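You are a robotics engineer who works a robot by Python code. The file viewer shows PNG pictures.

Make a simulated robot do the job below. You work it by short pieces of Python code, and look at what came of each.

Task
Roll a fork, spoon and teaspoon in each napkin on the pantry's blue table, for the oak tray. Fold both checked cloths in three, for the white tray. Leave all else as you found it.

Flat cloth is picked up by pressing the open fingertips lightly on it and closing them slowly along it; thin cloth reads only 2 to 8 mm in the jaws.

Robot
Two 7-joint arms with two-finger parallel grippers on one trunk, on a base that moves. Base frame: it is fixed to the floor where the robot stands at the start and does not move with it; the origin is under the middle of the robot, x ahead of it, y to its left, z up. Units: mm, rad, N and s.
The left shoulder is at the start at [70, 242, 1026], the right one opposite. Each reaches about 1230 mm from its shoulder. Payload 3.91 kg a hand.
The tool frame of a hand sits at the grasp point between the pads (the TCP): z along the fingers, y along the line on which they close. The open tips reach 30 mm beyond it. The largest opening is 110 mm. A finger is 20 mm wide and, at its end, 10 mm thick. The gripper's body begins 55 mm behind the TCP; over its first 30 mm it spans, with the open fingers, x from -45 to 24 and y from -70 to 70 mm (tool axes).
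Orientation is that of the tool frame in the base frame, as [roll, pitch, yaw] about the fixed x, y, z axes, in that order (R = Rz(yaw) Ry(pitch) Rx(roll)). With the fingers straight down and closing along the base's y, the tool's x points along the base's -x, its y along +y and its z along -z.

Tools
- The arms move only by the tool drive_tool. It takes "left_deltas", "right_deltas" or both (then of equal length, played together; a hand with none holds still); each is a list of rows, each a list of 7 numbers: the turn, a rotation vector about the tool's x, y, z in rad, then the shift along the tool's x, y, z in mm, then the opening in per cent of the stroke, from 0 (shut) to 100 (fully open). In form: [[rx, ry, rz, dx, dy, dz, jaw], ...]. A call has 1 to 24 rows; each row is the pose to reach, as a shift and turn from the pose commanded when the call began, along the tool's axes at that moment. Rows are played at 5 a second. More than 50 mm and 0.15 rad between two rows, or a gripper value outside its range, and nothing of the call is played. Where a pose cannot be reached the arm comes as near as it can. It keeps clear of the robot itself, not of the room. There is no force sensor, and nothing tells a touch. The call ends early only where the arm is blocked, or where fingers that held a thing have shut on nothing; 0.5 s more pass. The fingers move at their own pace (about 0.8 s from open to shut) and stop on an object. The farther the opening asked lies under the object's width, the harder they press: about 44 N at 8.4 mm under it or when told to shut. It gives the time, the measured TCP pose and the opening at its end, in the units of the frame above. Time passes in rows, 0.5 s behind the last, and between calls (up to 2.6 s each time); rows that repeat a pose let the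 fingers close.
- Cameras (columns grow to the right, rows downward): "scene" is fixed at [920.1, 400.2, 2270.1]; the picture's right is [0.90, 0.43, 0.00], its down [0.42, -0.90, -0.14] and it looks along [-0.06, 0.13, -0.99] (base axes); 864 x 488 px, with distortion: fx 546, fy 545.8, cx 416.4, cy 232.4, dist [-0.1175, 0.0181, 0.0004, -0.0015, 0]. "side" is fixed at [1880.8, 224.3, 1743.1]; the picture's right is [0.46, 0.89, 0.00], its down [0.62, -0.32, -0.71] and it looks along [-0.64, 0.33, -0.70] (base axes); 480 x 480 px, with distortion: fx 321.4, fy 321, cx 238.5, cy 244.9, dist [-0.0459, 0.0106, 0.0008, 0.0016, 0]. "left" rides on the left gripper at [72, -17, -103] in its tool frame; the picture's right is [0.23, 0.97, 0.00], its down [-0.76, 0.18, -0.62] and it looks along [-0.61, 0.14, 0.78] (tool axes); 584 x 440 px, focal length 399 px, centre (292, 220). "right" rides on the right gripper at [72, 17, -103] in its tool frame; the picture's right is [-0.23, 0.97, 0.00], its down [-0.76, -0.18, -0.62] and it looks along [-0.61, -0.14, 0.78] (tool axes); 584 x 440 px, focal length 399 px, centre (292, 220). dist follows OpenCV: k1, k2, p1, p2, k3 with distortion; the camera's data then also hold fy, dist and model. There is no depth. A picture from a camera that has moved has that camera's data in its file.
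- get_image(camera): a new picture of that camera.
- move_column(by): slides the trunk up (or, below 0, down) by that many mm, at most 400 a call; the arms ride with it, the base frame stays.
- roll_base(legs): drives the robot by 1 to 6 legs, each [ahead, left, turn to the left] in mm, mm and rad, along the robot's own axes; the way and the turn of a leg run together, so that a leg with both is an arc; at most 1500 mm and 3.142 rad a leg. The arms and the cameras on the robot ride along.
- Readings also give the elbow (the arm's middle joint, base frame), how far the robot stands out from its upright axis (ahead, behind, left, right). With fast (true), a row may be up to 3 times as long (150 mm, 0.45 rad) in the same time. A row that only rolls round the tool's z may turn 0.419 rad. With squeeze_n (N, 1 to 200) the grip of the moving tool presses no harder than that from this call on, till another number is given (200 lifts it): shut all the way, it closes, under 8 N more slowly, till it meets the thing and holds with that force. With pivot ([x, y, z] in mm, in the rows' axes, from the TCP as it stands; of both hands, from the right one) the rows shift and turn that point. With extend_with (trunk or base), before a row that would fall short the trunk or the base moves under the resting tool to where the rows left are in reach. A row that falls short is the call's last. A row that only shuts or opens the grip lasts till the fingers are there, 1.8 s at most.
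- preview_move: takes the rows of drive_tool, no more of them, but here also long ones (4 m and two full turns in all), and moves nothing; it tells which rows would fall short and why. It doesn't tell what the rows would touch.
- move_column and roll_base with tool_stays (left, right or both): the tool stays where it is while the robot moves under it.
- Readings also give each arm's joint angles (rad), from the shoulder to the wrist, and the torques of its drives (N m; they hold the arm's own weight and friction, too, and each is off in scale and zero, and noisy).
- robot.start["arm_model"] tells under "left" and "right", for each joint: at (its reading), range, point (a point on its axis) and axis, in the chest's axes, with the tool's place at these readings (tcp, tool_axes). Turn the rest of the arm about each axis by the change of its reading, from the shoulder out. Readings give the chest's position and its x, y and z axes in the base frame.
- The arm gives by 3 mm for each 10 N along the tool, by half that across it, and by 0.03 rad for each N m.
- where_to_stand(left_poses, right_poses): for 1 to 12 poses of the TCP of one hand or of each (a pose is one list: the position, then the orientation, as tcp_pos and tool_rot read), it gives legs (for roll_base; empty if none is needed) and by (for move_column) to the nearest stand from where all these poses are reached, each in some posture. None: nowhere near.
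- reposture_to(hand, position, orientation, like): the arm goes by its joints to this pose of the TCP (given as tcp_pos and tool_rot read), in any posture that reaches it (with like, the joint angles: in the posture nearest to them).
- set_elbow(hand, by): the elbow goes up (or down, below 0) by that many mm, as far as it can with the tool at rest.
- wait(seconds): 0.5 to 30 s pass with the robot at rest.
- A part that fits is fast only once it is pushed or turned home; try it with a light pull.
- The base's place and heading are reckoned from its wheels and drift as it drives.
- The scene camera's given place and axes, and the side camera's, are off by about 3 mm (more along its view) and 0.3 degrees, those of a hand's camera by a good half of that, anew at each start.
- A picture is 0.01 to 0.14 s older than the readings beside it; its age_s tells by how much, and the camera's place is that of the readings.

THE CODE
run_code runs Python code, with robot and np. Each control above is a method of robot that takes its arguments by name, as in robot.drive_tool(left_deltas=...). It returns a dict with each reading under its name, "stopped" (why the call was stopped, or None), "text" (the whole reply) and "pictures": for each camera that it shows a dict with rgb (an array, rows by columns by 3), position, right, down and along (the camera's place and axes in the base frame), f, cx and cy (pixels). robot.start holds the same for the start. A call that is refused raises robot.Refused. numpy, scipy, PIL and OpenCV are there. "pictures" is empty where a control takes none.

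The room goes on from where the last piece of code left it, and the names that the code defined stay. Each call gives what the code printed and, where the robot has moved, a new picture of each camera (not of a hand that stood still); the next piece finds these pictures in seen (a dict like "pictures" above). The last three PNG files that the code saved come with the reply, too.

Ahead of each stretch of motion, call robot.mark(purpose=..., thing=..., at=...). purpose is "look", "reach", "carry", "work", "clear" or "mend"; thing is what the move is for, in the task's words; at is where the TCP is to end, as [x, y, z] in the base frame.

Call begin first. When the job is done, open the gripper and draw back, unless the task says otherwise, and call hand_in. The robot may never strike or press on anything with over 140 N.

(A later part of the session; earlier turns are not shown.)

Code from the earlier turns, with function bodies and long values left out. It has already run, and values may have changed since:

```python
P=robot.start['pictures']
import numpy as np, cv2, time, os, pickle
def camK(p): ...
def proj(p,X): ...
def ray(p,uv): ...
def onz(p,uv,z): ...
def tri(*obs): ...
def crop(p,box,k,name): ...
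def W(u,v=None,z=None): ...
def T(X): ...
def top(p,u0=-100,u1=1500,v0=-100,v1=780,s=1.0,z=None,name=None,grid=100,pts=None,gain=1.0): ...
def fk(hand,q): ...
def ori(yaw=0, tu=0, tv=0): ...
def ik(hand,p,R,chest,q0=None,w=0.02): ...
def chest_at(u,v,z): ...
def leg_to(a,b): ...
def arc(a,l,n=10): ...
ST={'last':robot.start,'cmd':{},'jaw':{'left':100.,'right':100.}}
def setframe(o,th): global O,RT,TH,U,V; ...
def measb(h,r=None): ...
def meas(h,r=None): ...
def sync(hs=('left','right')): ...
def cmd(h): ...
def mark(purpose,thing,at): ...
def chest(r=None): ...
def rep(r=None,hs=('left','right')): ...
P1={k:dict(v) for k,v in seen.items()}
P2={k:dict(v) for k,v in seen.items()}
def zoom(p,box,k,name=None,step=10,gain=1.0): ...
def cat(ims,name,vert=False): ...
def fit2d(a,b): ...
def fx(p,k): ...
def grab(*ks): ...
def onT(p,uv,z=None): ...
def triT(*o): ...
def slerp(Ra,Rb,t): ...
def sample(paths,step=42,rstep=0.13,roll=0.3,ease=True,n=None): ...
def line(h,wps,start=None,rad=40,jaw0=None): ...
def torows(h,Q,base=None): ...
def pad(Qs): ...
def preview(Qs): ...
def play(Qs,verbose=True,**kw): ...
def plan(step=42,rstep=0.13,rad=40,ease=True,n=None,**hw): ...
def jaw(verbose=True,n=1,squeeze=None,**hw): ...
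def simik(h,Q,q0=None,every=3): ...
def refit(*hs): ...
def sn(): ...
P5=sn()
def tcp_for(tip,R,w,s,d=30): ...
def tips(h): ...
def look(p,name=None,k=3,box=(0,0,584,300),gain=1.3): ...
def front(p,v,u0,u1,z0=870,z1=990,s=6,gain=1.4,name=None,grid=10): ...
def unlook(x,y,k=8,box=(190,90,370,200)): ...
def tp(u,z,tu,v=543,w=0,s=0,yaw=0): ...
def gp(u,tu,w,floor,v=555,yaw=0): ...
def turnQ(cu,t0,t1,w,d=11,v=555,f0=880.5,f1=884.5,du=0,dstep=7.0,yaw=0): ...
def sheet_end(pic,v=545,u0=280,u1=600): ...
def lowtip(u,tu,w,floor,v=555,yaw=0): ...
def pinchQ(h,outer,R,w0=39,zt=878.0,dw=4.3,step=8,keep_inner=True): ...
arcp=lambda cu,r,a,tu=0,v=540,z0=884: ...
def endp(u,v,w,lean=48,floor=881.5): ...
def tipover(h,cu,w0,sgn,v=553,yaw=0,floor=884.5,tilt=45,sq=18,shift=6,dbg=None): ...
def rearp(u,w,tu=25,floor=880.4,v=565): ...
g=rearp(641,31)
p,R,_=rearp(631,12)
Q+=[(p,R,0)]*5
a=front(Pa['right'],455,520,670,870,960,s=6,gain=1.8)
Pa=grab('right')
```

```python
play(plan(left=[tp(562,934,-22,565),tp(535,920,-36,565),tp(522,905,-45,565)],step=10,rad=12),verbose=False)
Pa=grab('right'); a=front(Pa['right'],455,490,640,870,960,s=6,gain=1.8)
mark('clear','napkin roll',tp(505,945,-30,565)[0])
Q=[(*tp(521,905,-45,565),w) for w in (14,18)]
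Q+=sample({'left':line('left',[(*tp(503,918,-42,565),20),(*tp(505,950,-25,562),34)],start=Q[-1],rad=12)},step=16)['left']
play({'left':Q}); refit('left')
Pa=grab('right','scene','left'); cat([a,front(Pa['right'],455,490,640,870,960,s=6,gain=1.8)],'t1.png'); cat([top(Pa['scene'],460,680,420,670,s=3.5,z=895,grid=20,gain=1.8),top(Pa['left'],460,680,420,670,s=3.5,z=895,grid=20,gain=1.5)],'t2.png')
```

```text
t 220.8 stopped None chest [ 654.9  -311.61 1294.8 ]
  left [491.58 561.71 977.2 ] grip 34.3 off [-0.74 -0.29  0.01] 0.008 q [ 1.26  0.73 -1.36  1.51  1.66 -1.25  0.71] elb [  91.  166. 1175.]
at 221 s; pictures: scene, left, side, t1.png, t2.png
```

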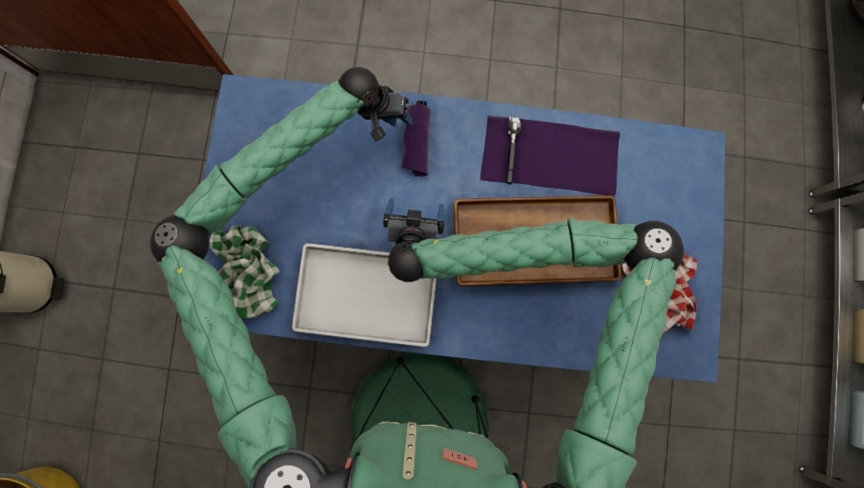

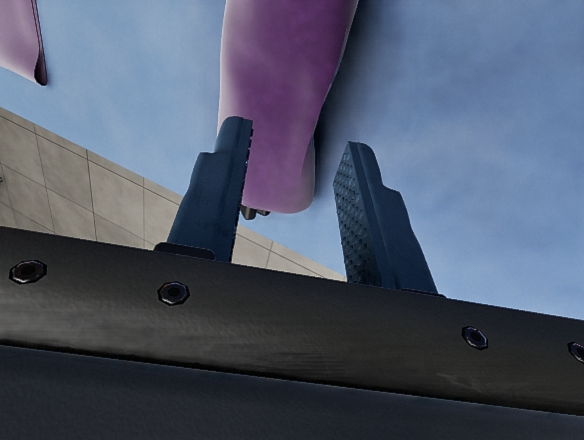

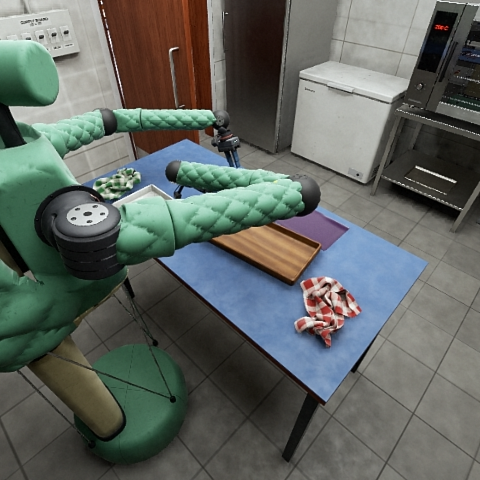

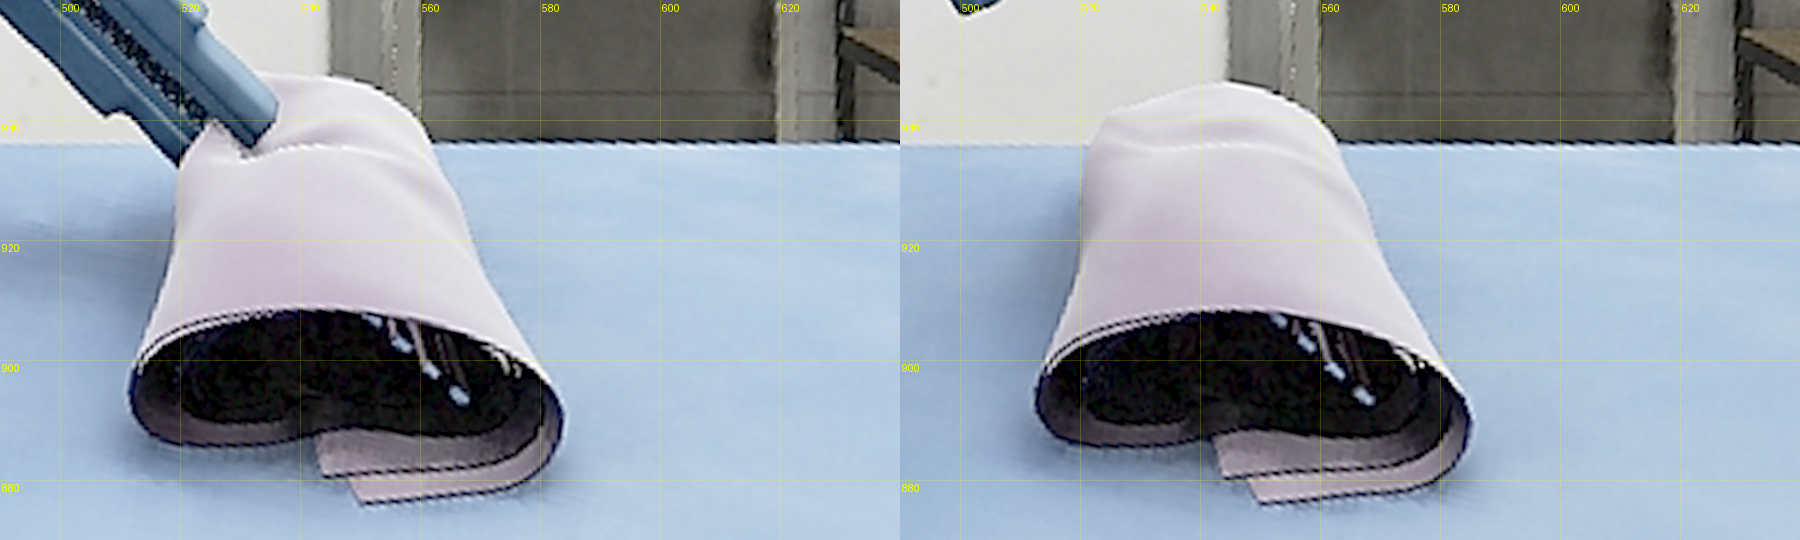

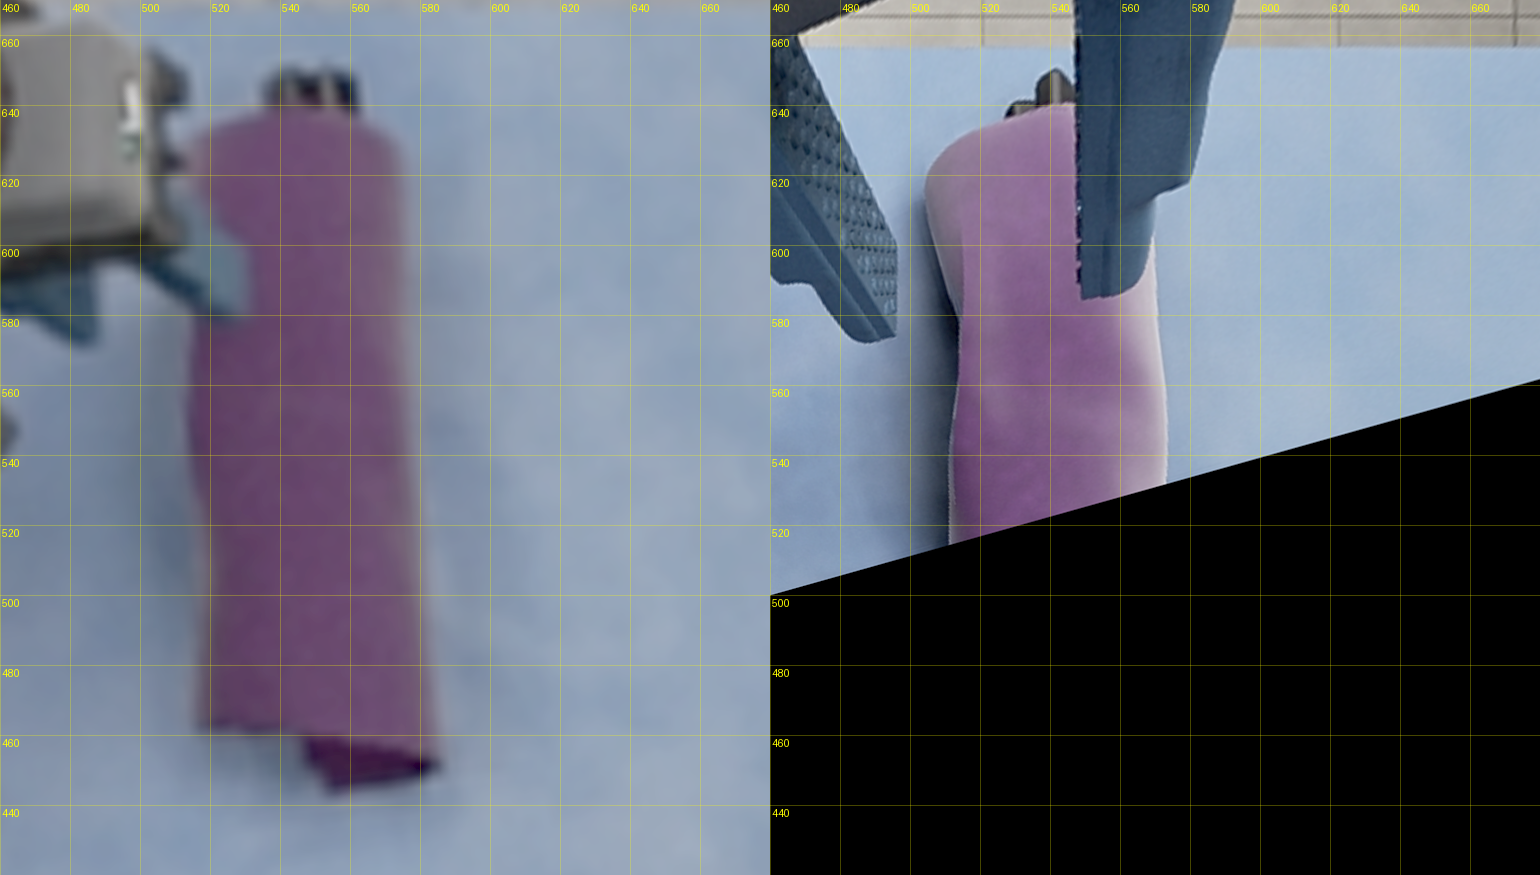

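```python
g=gp(543,0,76,880.8,v=558)
mark('reach','napkin roll',g[0])
Ql=plan(left=[(g[0]+[0,0,60],g[1],76),(g[0]+[0,0,35],g[1],76),g],step=20,rad=15)['left']
Qr=plan(right=[((700,350,1040),ori(0,0,-30),80),((1000,540,1060),ori(0),45)],step=42,rad=60)['right']
n=len(Qr)-len(Ql)-4
Ql+=[gp(u,0,w,880.8,v=558) for u,w in ((546,66),(549.5,56),(553,47))]
p,R,_=gp(555,0,30,881,v=558); Ql+=[(p,R,0)]*7
play({'left':Ql,'right':Qr},squeeze_n=12); refit('right')
```

```text
t 226.1 stopped None chest [ 659.51 -310.99 1295.8 ]
  left [555.49 558.76 911.2 ] grip 32.8 off [0.49 0.76 0.2 ] 0.004 q [ 1.35  0.54 -1.58  1.45  1.39 -1.42  0.94] elb [ 178.  225. 1191.]
  right [1002.48  540.21 1059.3 ] grip 43.9 off [ 2.48  0.21 -0.7 ] 0.007 q [ 1.59  0.84 -1.67  1.55  1.58 -1.48  0.69] elb [1288.  120. 1300.]
at 226 s; pictures: scene, right, left, side
```

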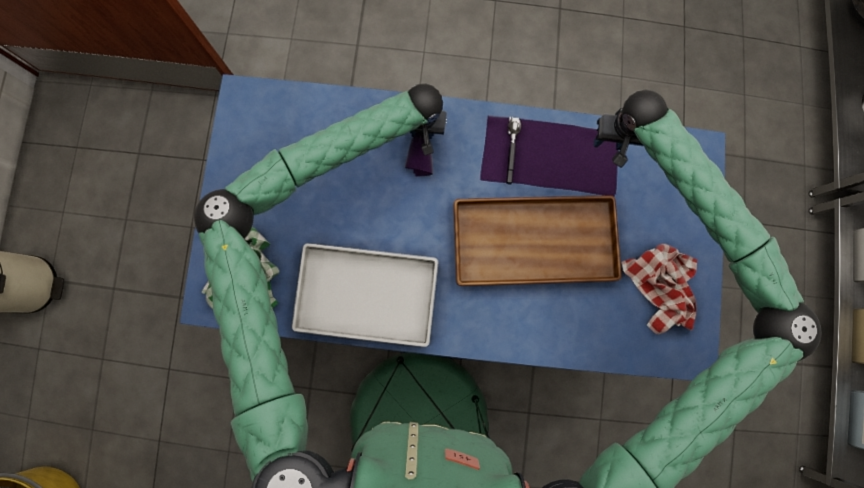

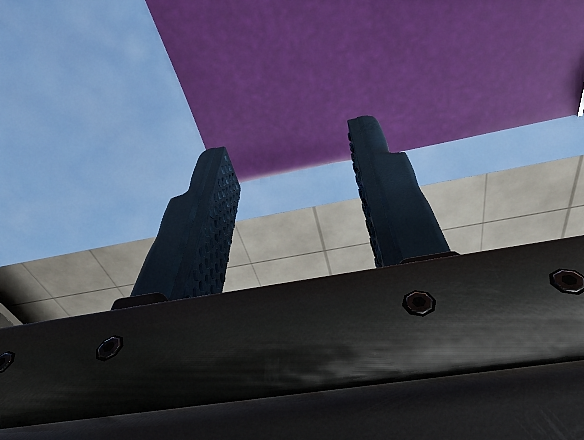

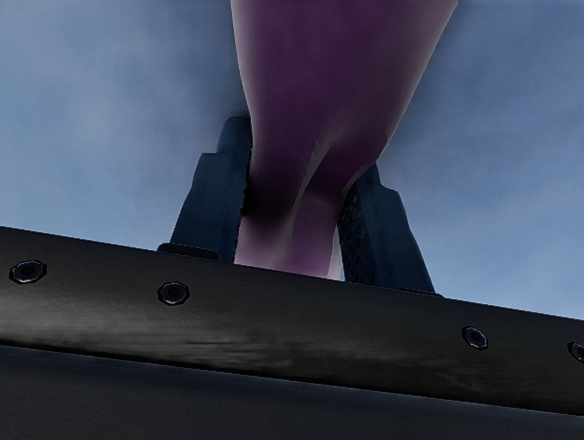

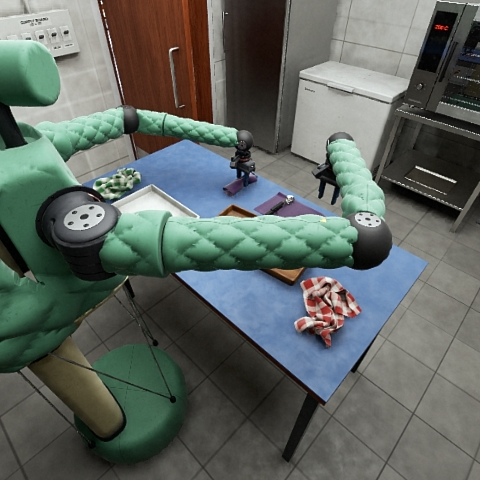

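```python
Sc=fx(P1['scene'],'scene'); Sd=fx(P['side'],'side'); R2=P2['right']
for z in (884,888,892):
    print(z,'floor corner FR',onT(R2,(20.5,161),z),'floor far edge',onT(R2,(150,105.5),z),onT(R2,(258,59),z))
for z in (908,912,916):
    print(z,'rim outer',onT(R2,(150,119.5),z),onT(R2,(262,72.5),z),'left cam',onT(P5['left'],(478,0),z),onT(P5['left'],(422,190),z))
cat([top(Sc,640,1120,160,470,s=3,z=888,grid=20),top(R2,640,1120,330,470,s=3,z=888,grid=20)],'t1.png',True)
cat([top(Sc,640,1120,160,470,s=3,z=912,grid=20),top(R2,640,1120,330,470,s=3,z=912,grid=20)],'t2.png',True)
```

```text
884 floor corner FR [1066.35  436.56  884.  ] floor far edge [836.59 405.17 884.  ] [674.7 382.8 884. ]
888 floor corner FR [1062.74  435.08  888.  ] floor far edge [834.74 403.92 888.  ] [674.07 381.73 888.  ]
892 floor corner FR [1059.13  433.6   892.  ] floor far edge [832.88 402.68 892.  ] [673.45 380.66 892.  ]
908 rim outer [834.47 415.54 908.  ] [670.98 393.08 908.  ] left cam [863.25 184.67 908.  ] [954.01 200.03 908.  ]
912 rim outer [832.54 414.15 912.  ] [670.36 391.88 912.  ] left cam [862.94 182.9  912.  ] [951.69 197.92 912.  ]
916 rim outer [830.61 412.77 916.  ] [669.73 390.67 916.  ] left cam [862.64 181.12 916.  ] [949.38 195.81 916.  ]
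at 226 s; pictures: t1.png, t2.png
```

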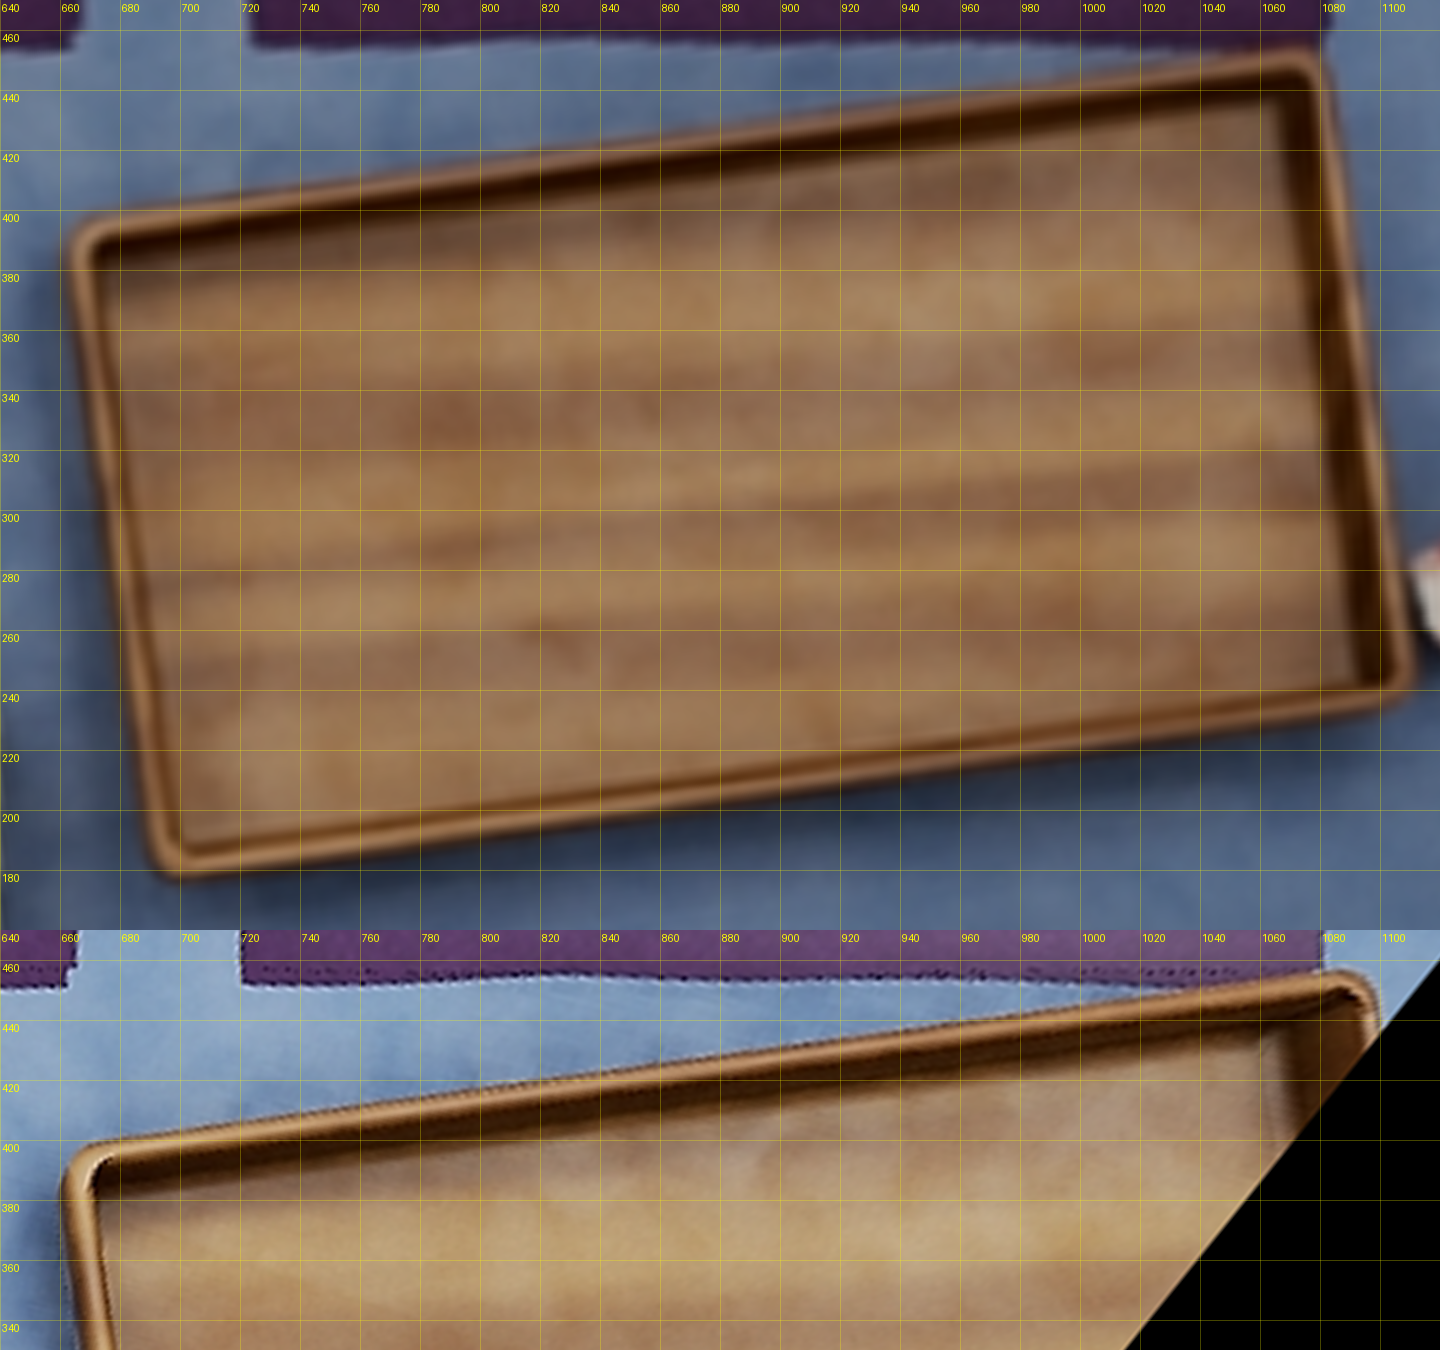

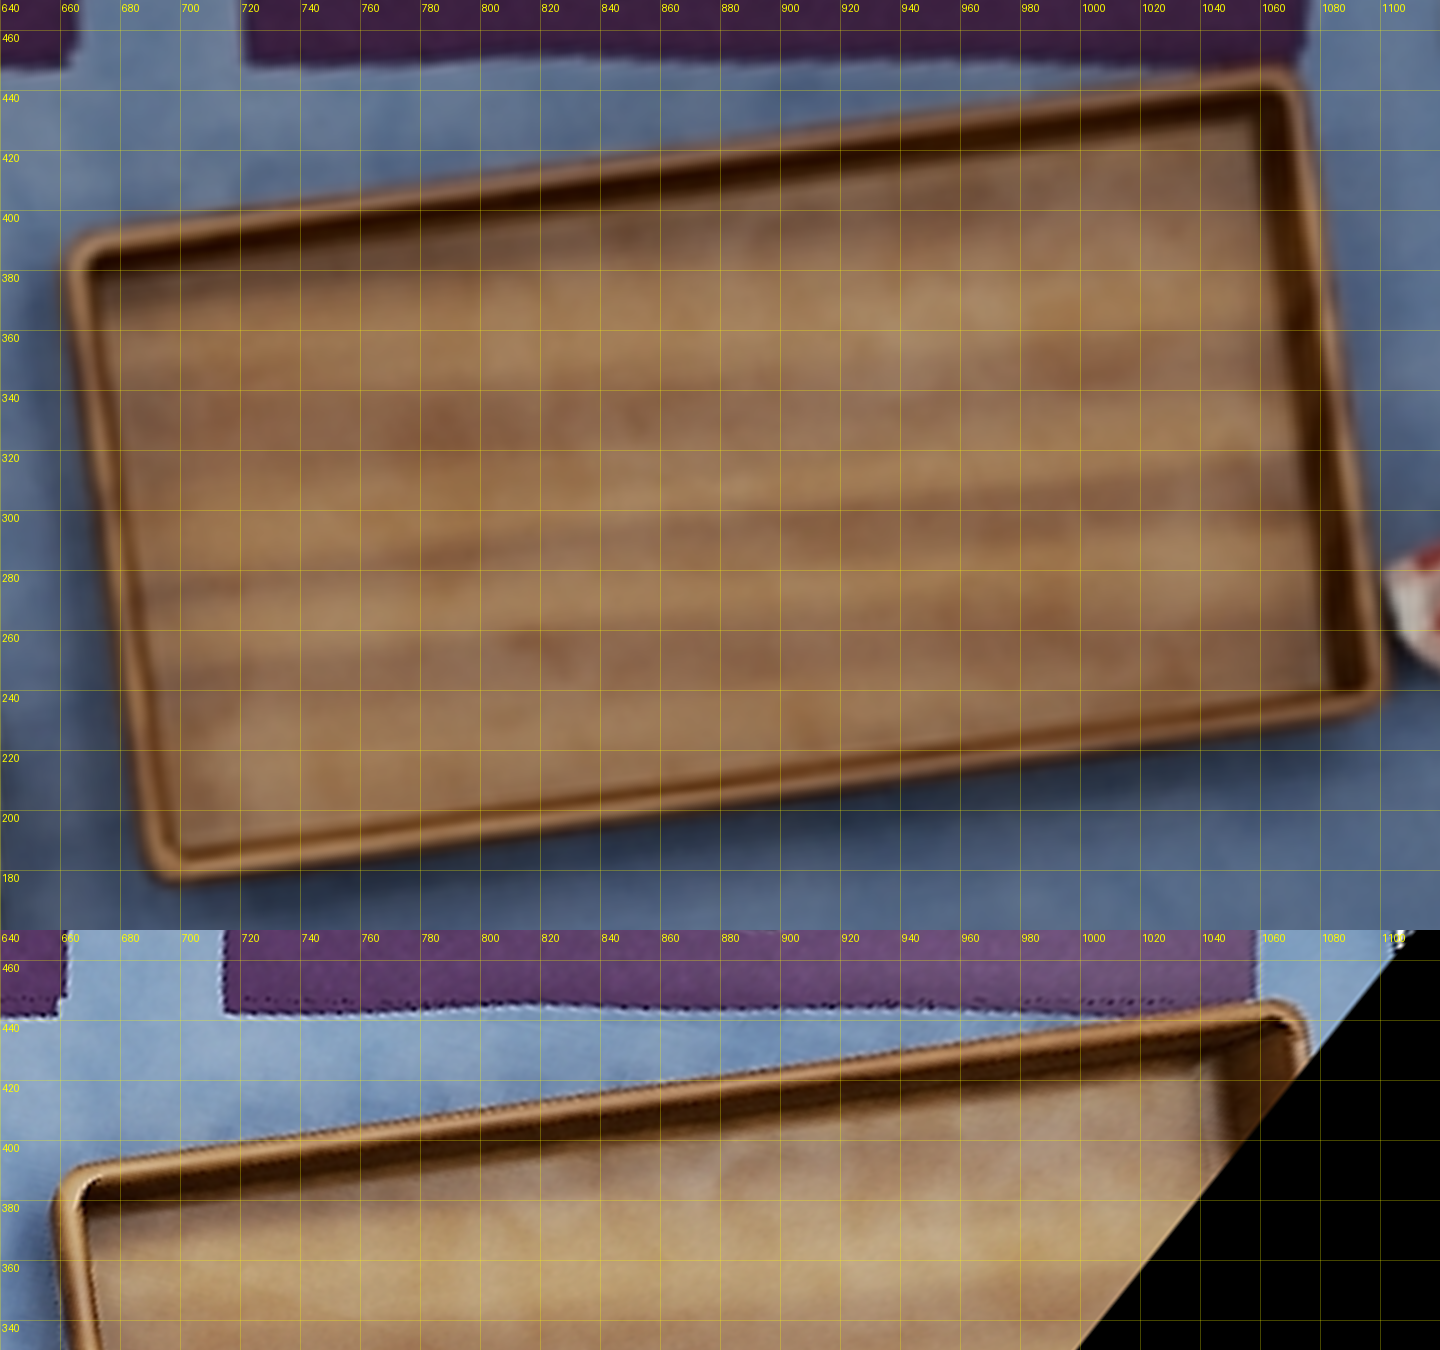

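```python
Rt=ori(-82.15); nv=np.array([-np.sin(np.radians(7.85)),np.cos(np.radians(7.85)),0]); c1=np.array([885,213,0])+34*nv
mark('carry','napkin roll',c1+[0,0,919])
Q=plan(left=[((556,556,1000),None),(c1+62*nv+[0,0,1000],Rt),(c1+55*nv+[0,0,968],None)],step=38,rad=35)
preview(Q); play(Q)
Pa=grab('left','scene','side'); look(Pa['left'],'t1.png',k=2); zoom(Pa['side'],(200,170,340,300),8,'t2.png',0)
```

```text
every row is in reach
STOPPED stopped in row 4 (left hand): the held thing left the tool; the commanded pose is now the measured one
t 227.7 stopped stopped in row 4 (left hand): the held thing left the tool; the commanded pose is now the measured one chest [ 659.15 -310.53 1294.8 ]
  left [580.63 537.19 997.  ] grip 15.9 off [-292.21  236.02   29.  ] 1.327 q [ 1.43  0.55 -1.55  1.55  1.44 -1.5   0.91] elb [ 173.  230. 1229.]
  right [1001.71  540.71 1059.2 ] grip 43.9 off [-0.77  0.5  -0.1 ] 0.001 q [ 1.59  0.84 -1.67  1.55  1.58 -1.48  0.69] elb [1288.  120. 1300.]
Traceback (most recent call last):
  File "code62", line 5, in <module>
    preview(Q); play(Q)
                ~~~~^^^
RuntimeError: stopped in row 4 (left hand): the held thing left the tool; the commanded pose is now the measured one
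at 228 s; pictures: scene, left, side
```

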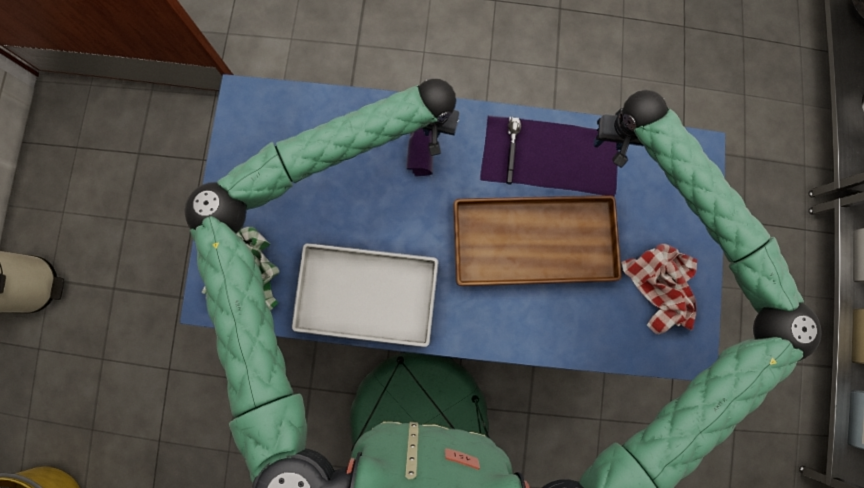

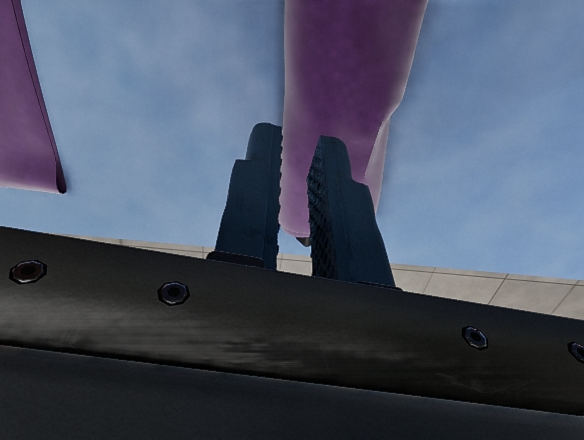

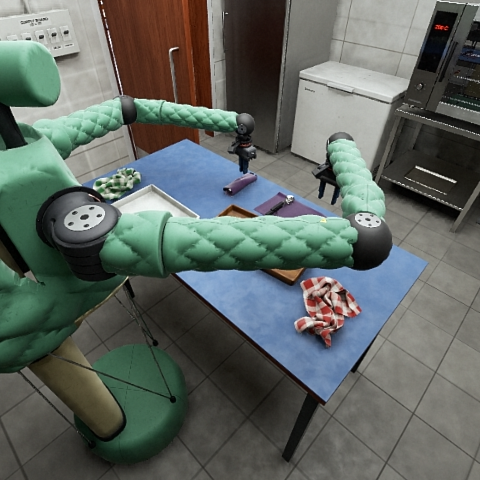

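```python
ST['smp']['left']=[]; ST['jaw']['left']=0
Pa=sn(); cat([top(Pa['scene'],460,680,420,670,s=3.5,z=898,grid=20,gain=1.8),top(Pa['left'],460,680,420,670,s=3.5,z=898,grid=20,gain=1.5)],'t1.png')
zoom(Pa['side'],(205,160,275,210),16,'t2.png',0,gain=1.4)
```

```text
at 228 s; pictures: t1.png, t2.png
```

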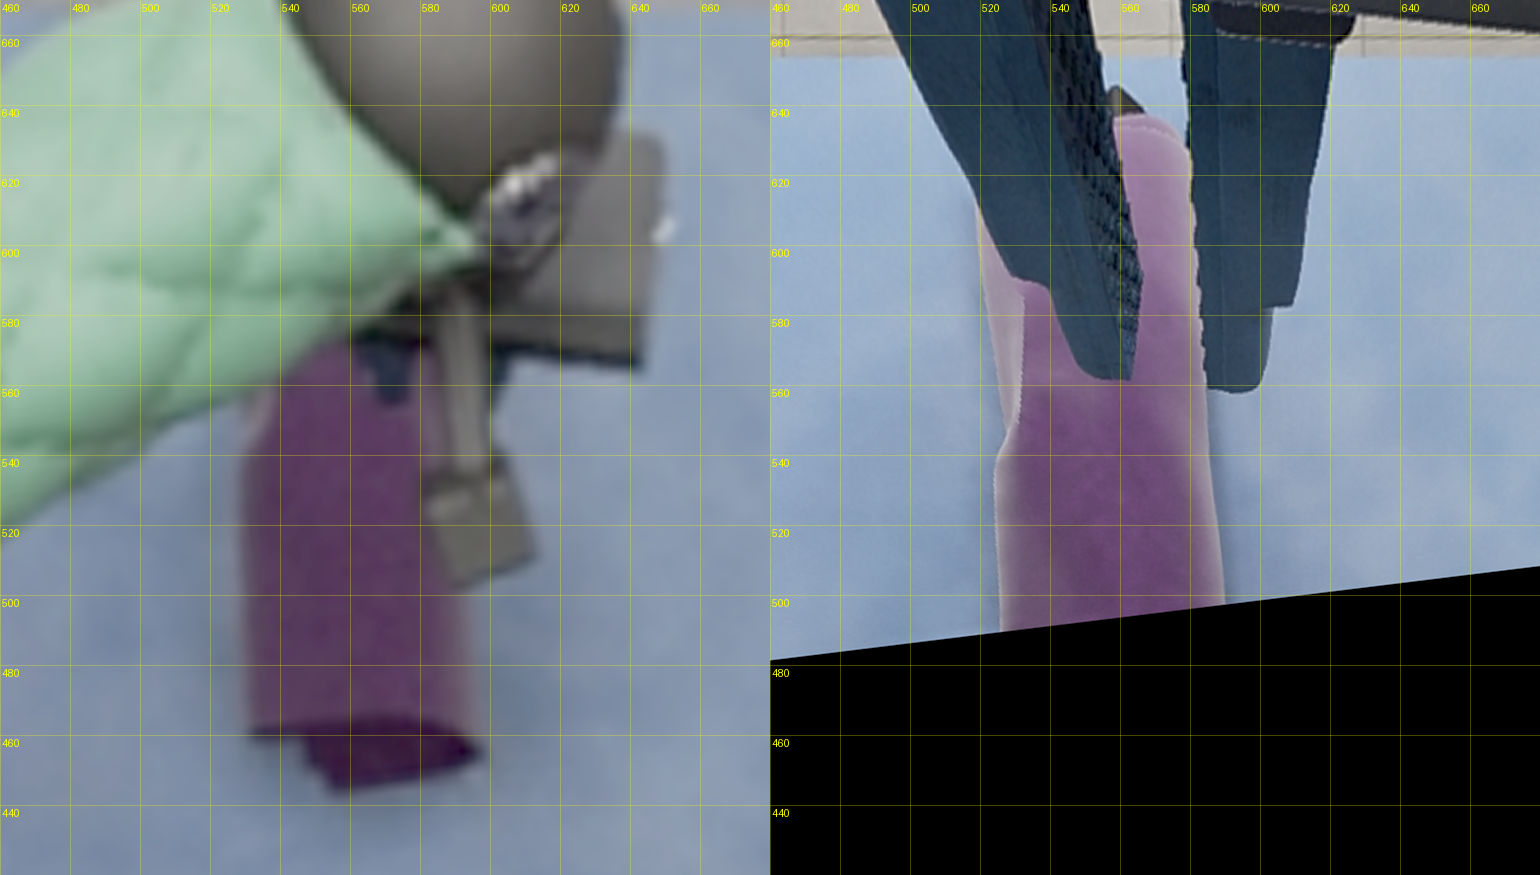

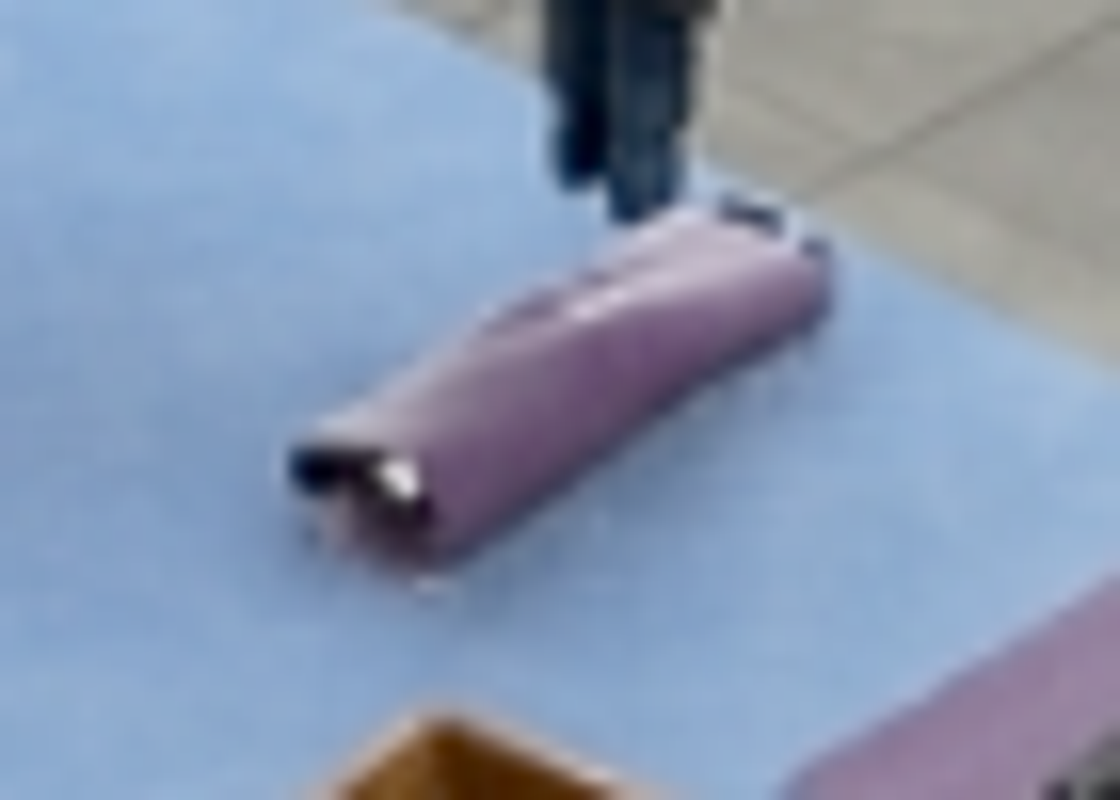

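```python
g=gp(554,0,74,880.5,v=556,yaw=3)
mark('mend','napkin roll',g[0])
Ql=plan(left=[(g[0]+[0,0,62],g[1],74),(g[0]+[0,0,45],g[1],74),g],step=12,rad=15)['left']
Ql+=[gp(u,0,w,880.5,v=556,yaw=3) for u,w in ((556,64),(558,54))]
p,R,_=gp(560,0,30,880.7,v=556,yaw=3); Ql+=[(p,R,0)]*7
r=play({'left':Ql},squeeze_n=28)
mark('carry','napkin roll',c1+[0,0,919])
r=play(plan(left=[((560,556,945),None)],step=7))
Pa=grab('side'); zoom(Pa['side'],(205,150,275,210),14,'t2.png',0,gain=1.4)
```

```text
t 232.5 stopped None chest [ 659.61 -311.02 1295.2 ]
  left [560.42 555.95 911.4 ] grip 22.9 off [ 0.42 -0.05  0.7 ] 0.003 q [ 1.34  0.54 -1.57  1.45  1.38 -1.43  1.  ] elb [ 180.  225. 1187.]
t 234.3 stopped None chest [ 659.49 -310.77 1294.1 ]
  left [560.65 555.44 945.1 ] grip 20.8 off [ 0.65 -0.56  0.1 ] 0.006 q [ 1.38  0.55 -1.56  1.48  1.41 -1.46  1.01] elb [ 176.  227. 1204.]
at 234 s; pictures: scene, left, side, t2.png
```

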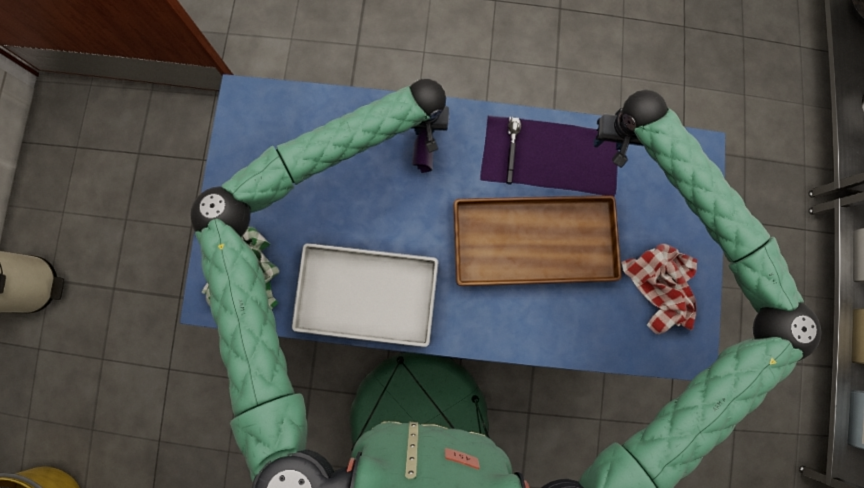

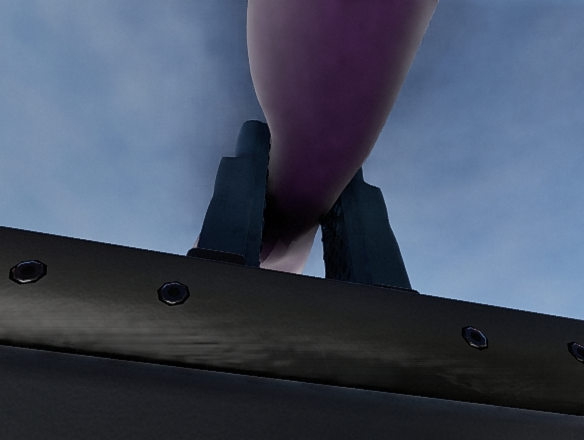

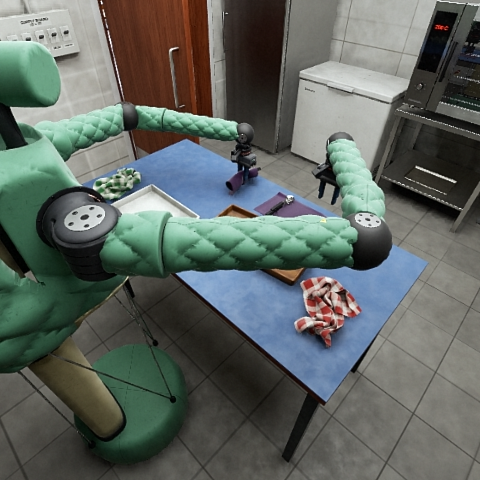

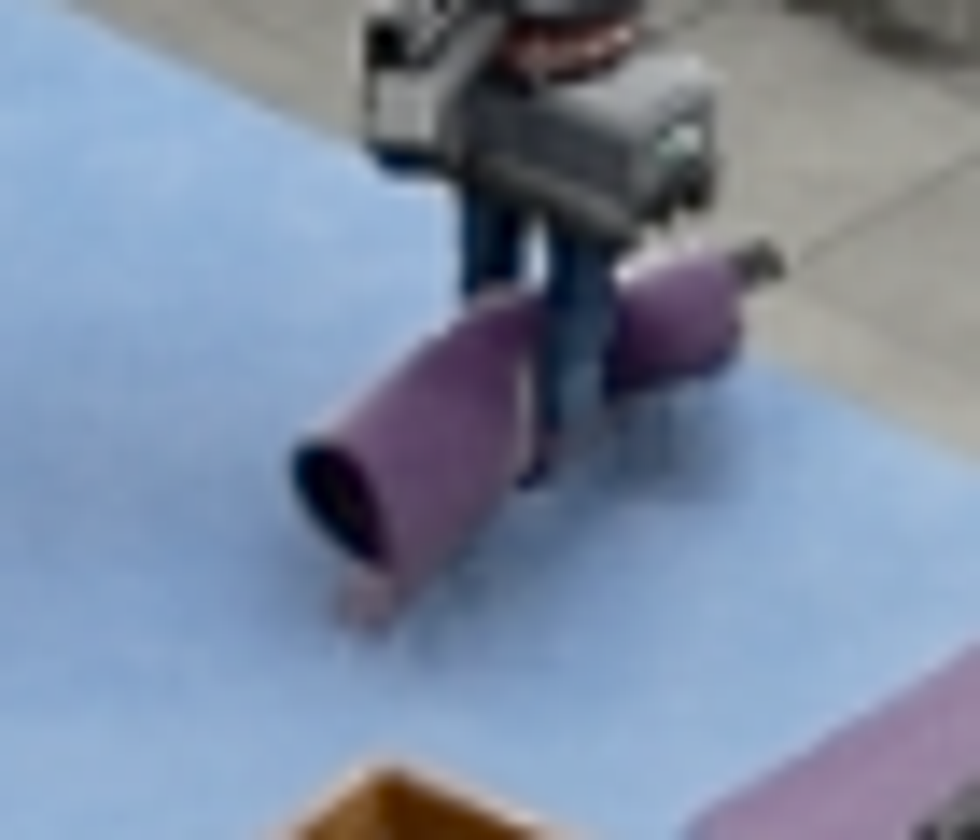

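```python
c1=np.array([885,213,0])+32*nv
Q=plan(left=[((570,545,985),None),(c1+66*nv+[0,0,985],Rt),(c1+58*nv+[0,0,960],None)],step=32,rad=30)
play(Q); refit('left')
Pa=grab('left','side'); cat([look(Pa['left'],None,k=1.5),zoom(Pa['side'],(220,190,330,290),8,None,0,gain=1.3)],'t1.png')
```

```text
t 237.9 stopped None chest [ 661.73 -311.07 1294.4 ]
  left [872.96 302.19 960.3 ] grip 20.3 off [0.26 0.03 0.3 ] 0.005 q [ 1.41  0.17 -1.66  1.77  1.38 -1.49  0.2 ] elb [ 370.  282. 1205.]
at 238 s; pictures: scene, left, side, t1.png
```

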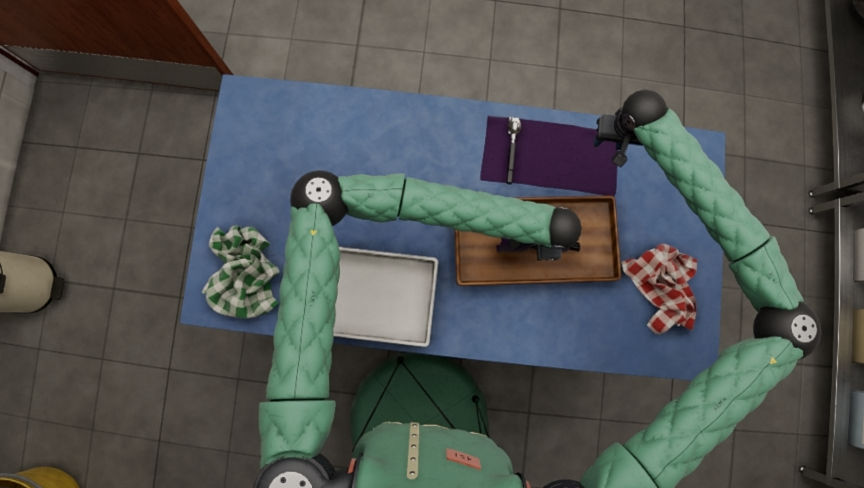

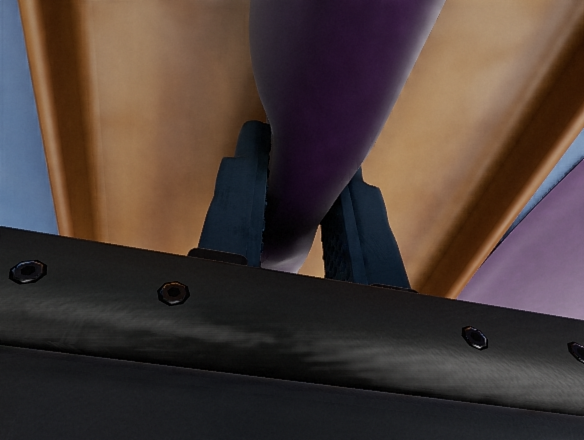

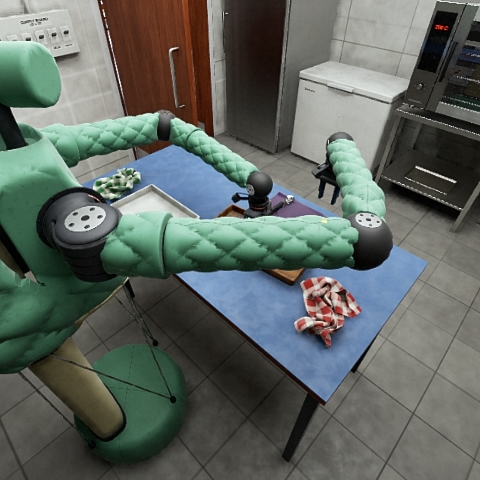

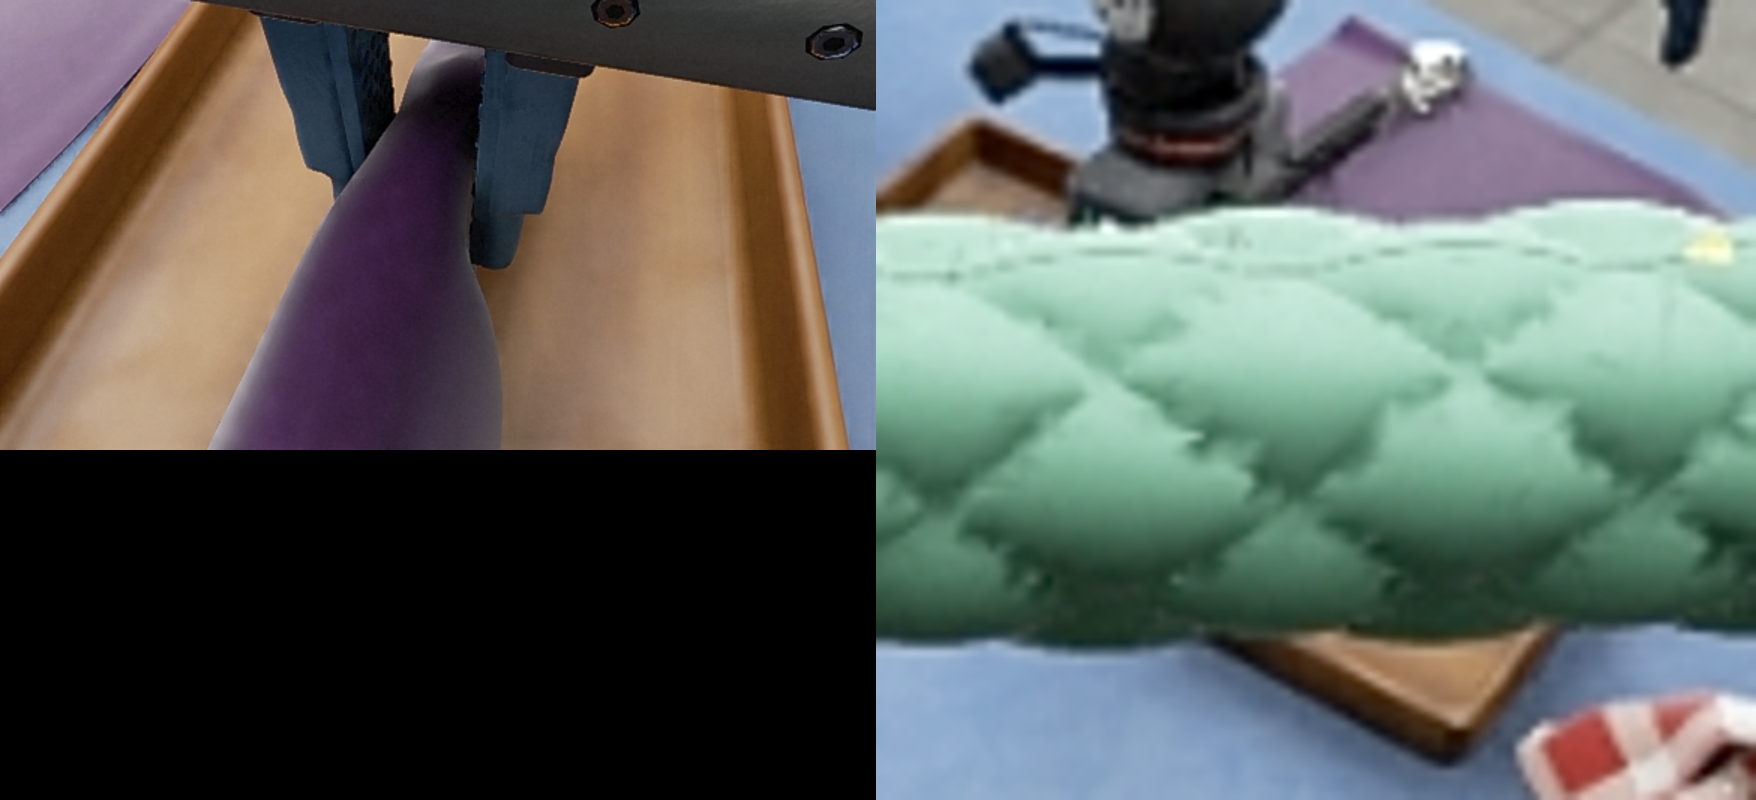

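```python
print('near wall foot',onT(Pa['left'],[(88,60),(101,200)],886),'rim inner',onT(Pa['left'],[(43,60),(72,200)],910))
play(plan(left=[(c1+28*nv+[0,0,936],None),(c1+4*nv+[0,0,924],None),(c1+[0,0,919.5],None)],step=12,rad=12))
mark('clear','napkin roll',c1+[0,0,1000])
Q=[(c1+k*nv+[0,0,919.5],Rt,w) for k,w in ((1,28),(3,36),(6,44),(6,46))]
Q+=sample({'left':line('left',[(c1+7*nv+[0,0,985],Rt,46),(c1+[-60,25,1030],Rt,70)],start=Q[-1],rad=25)},step=25)['left']
play({'left':Q}); refit('left')
Pa=grab('left','scene'); cat([top(Pa['left'],740,1040,180,380,s=3,z=900,grid=20,gain=1.5),top(Pa['scene'],740,1040,180,380,s=3,z=900,grid=20,gain=1.6)],'t1.png')
```

```text
near wall foot [[885.48 212.87 886.  ]
 [960.83 224.09 886.  ]] rim inner [[880.4  205.7  910.  ]
 [944.45 218.22 910.  ]]
t 239.6 stopped None chest [ 662.37 -311.63 1295.  ]
  left [880.93 244.66 920.9 ] grip 20.5 off [ 0.3  -0.04  1.4 ] 0.002 q [ 1.36  0.15 -1.71  1.84  1.31 -1.46  0.3 ] elb [ 382.  278. 1179.]
t 242.4 stopped None chest [ 661.48 -311.72 1293.1 ]
  left [ 821.35  269.49 1030.8 ] grip 69.9 off [ 0.72 -0.21  0.8 ] 0.007 q [ 1.48  0.27 -1.6   1.94  1.45 -1.55  0.26] elb [ 318.  280. 1242.]
at 242 s; pictures: scene, left, side, t1.png
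```

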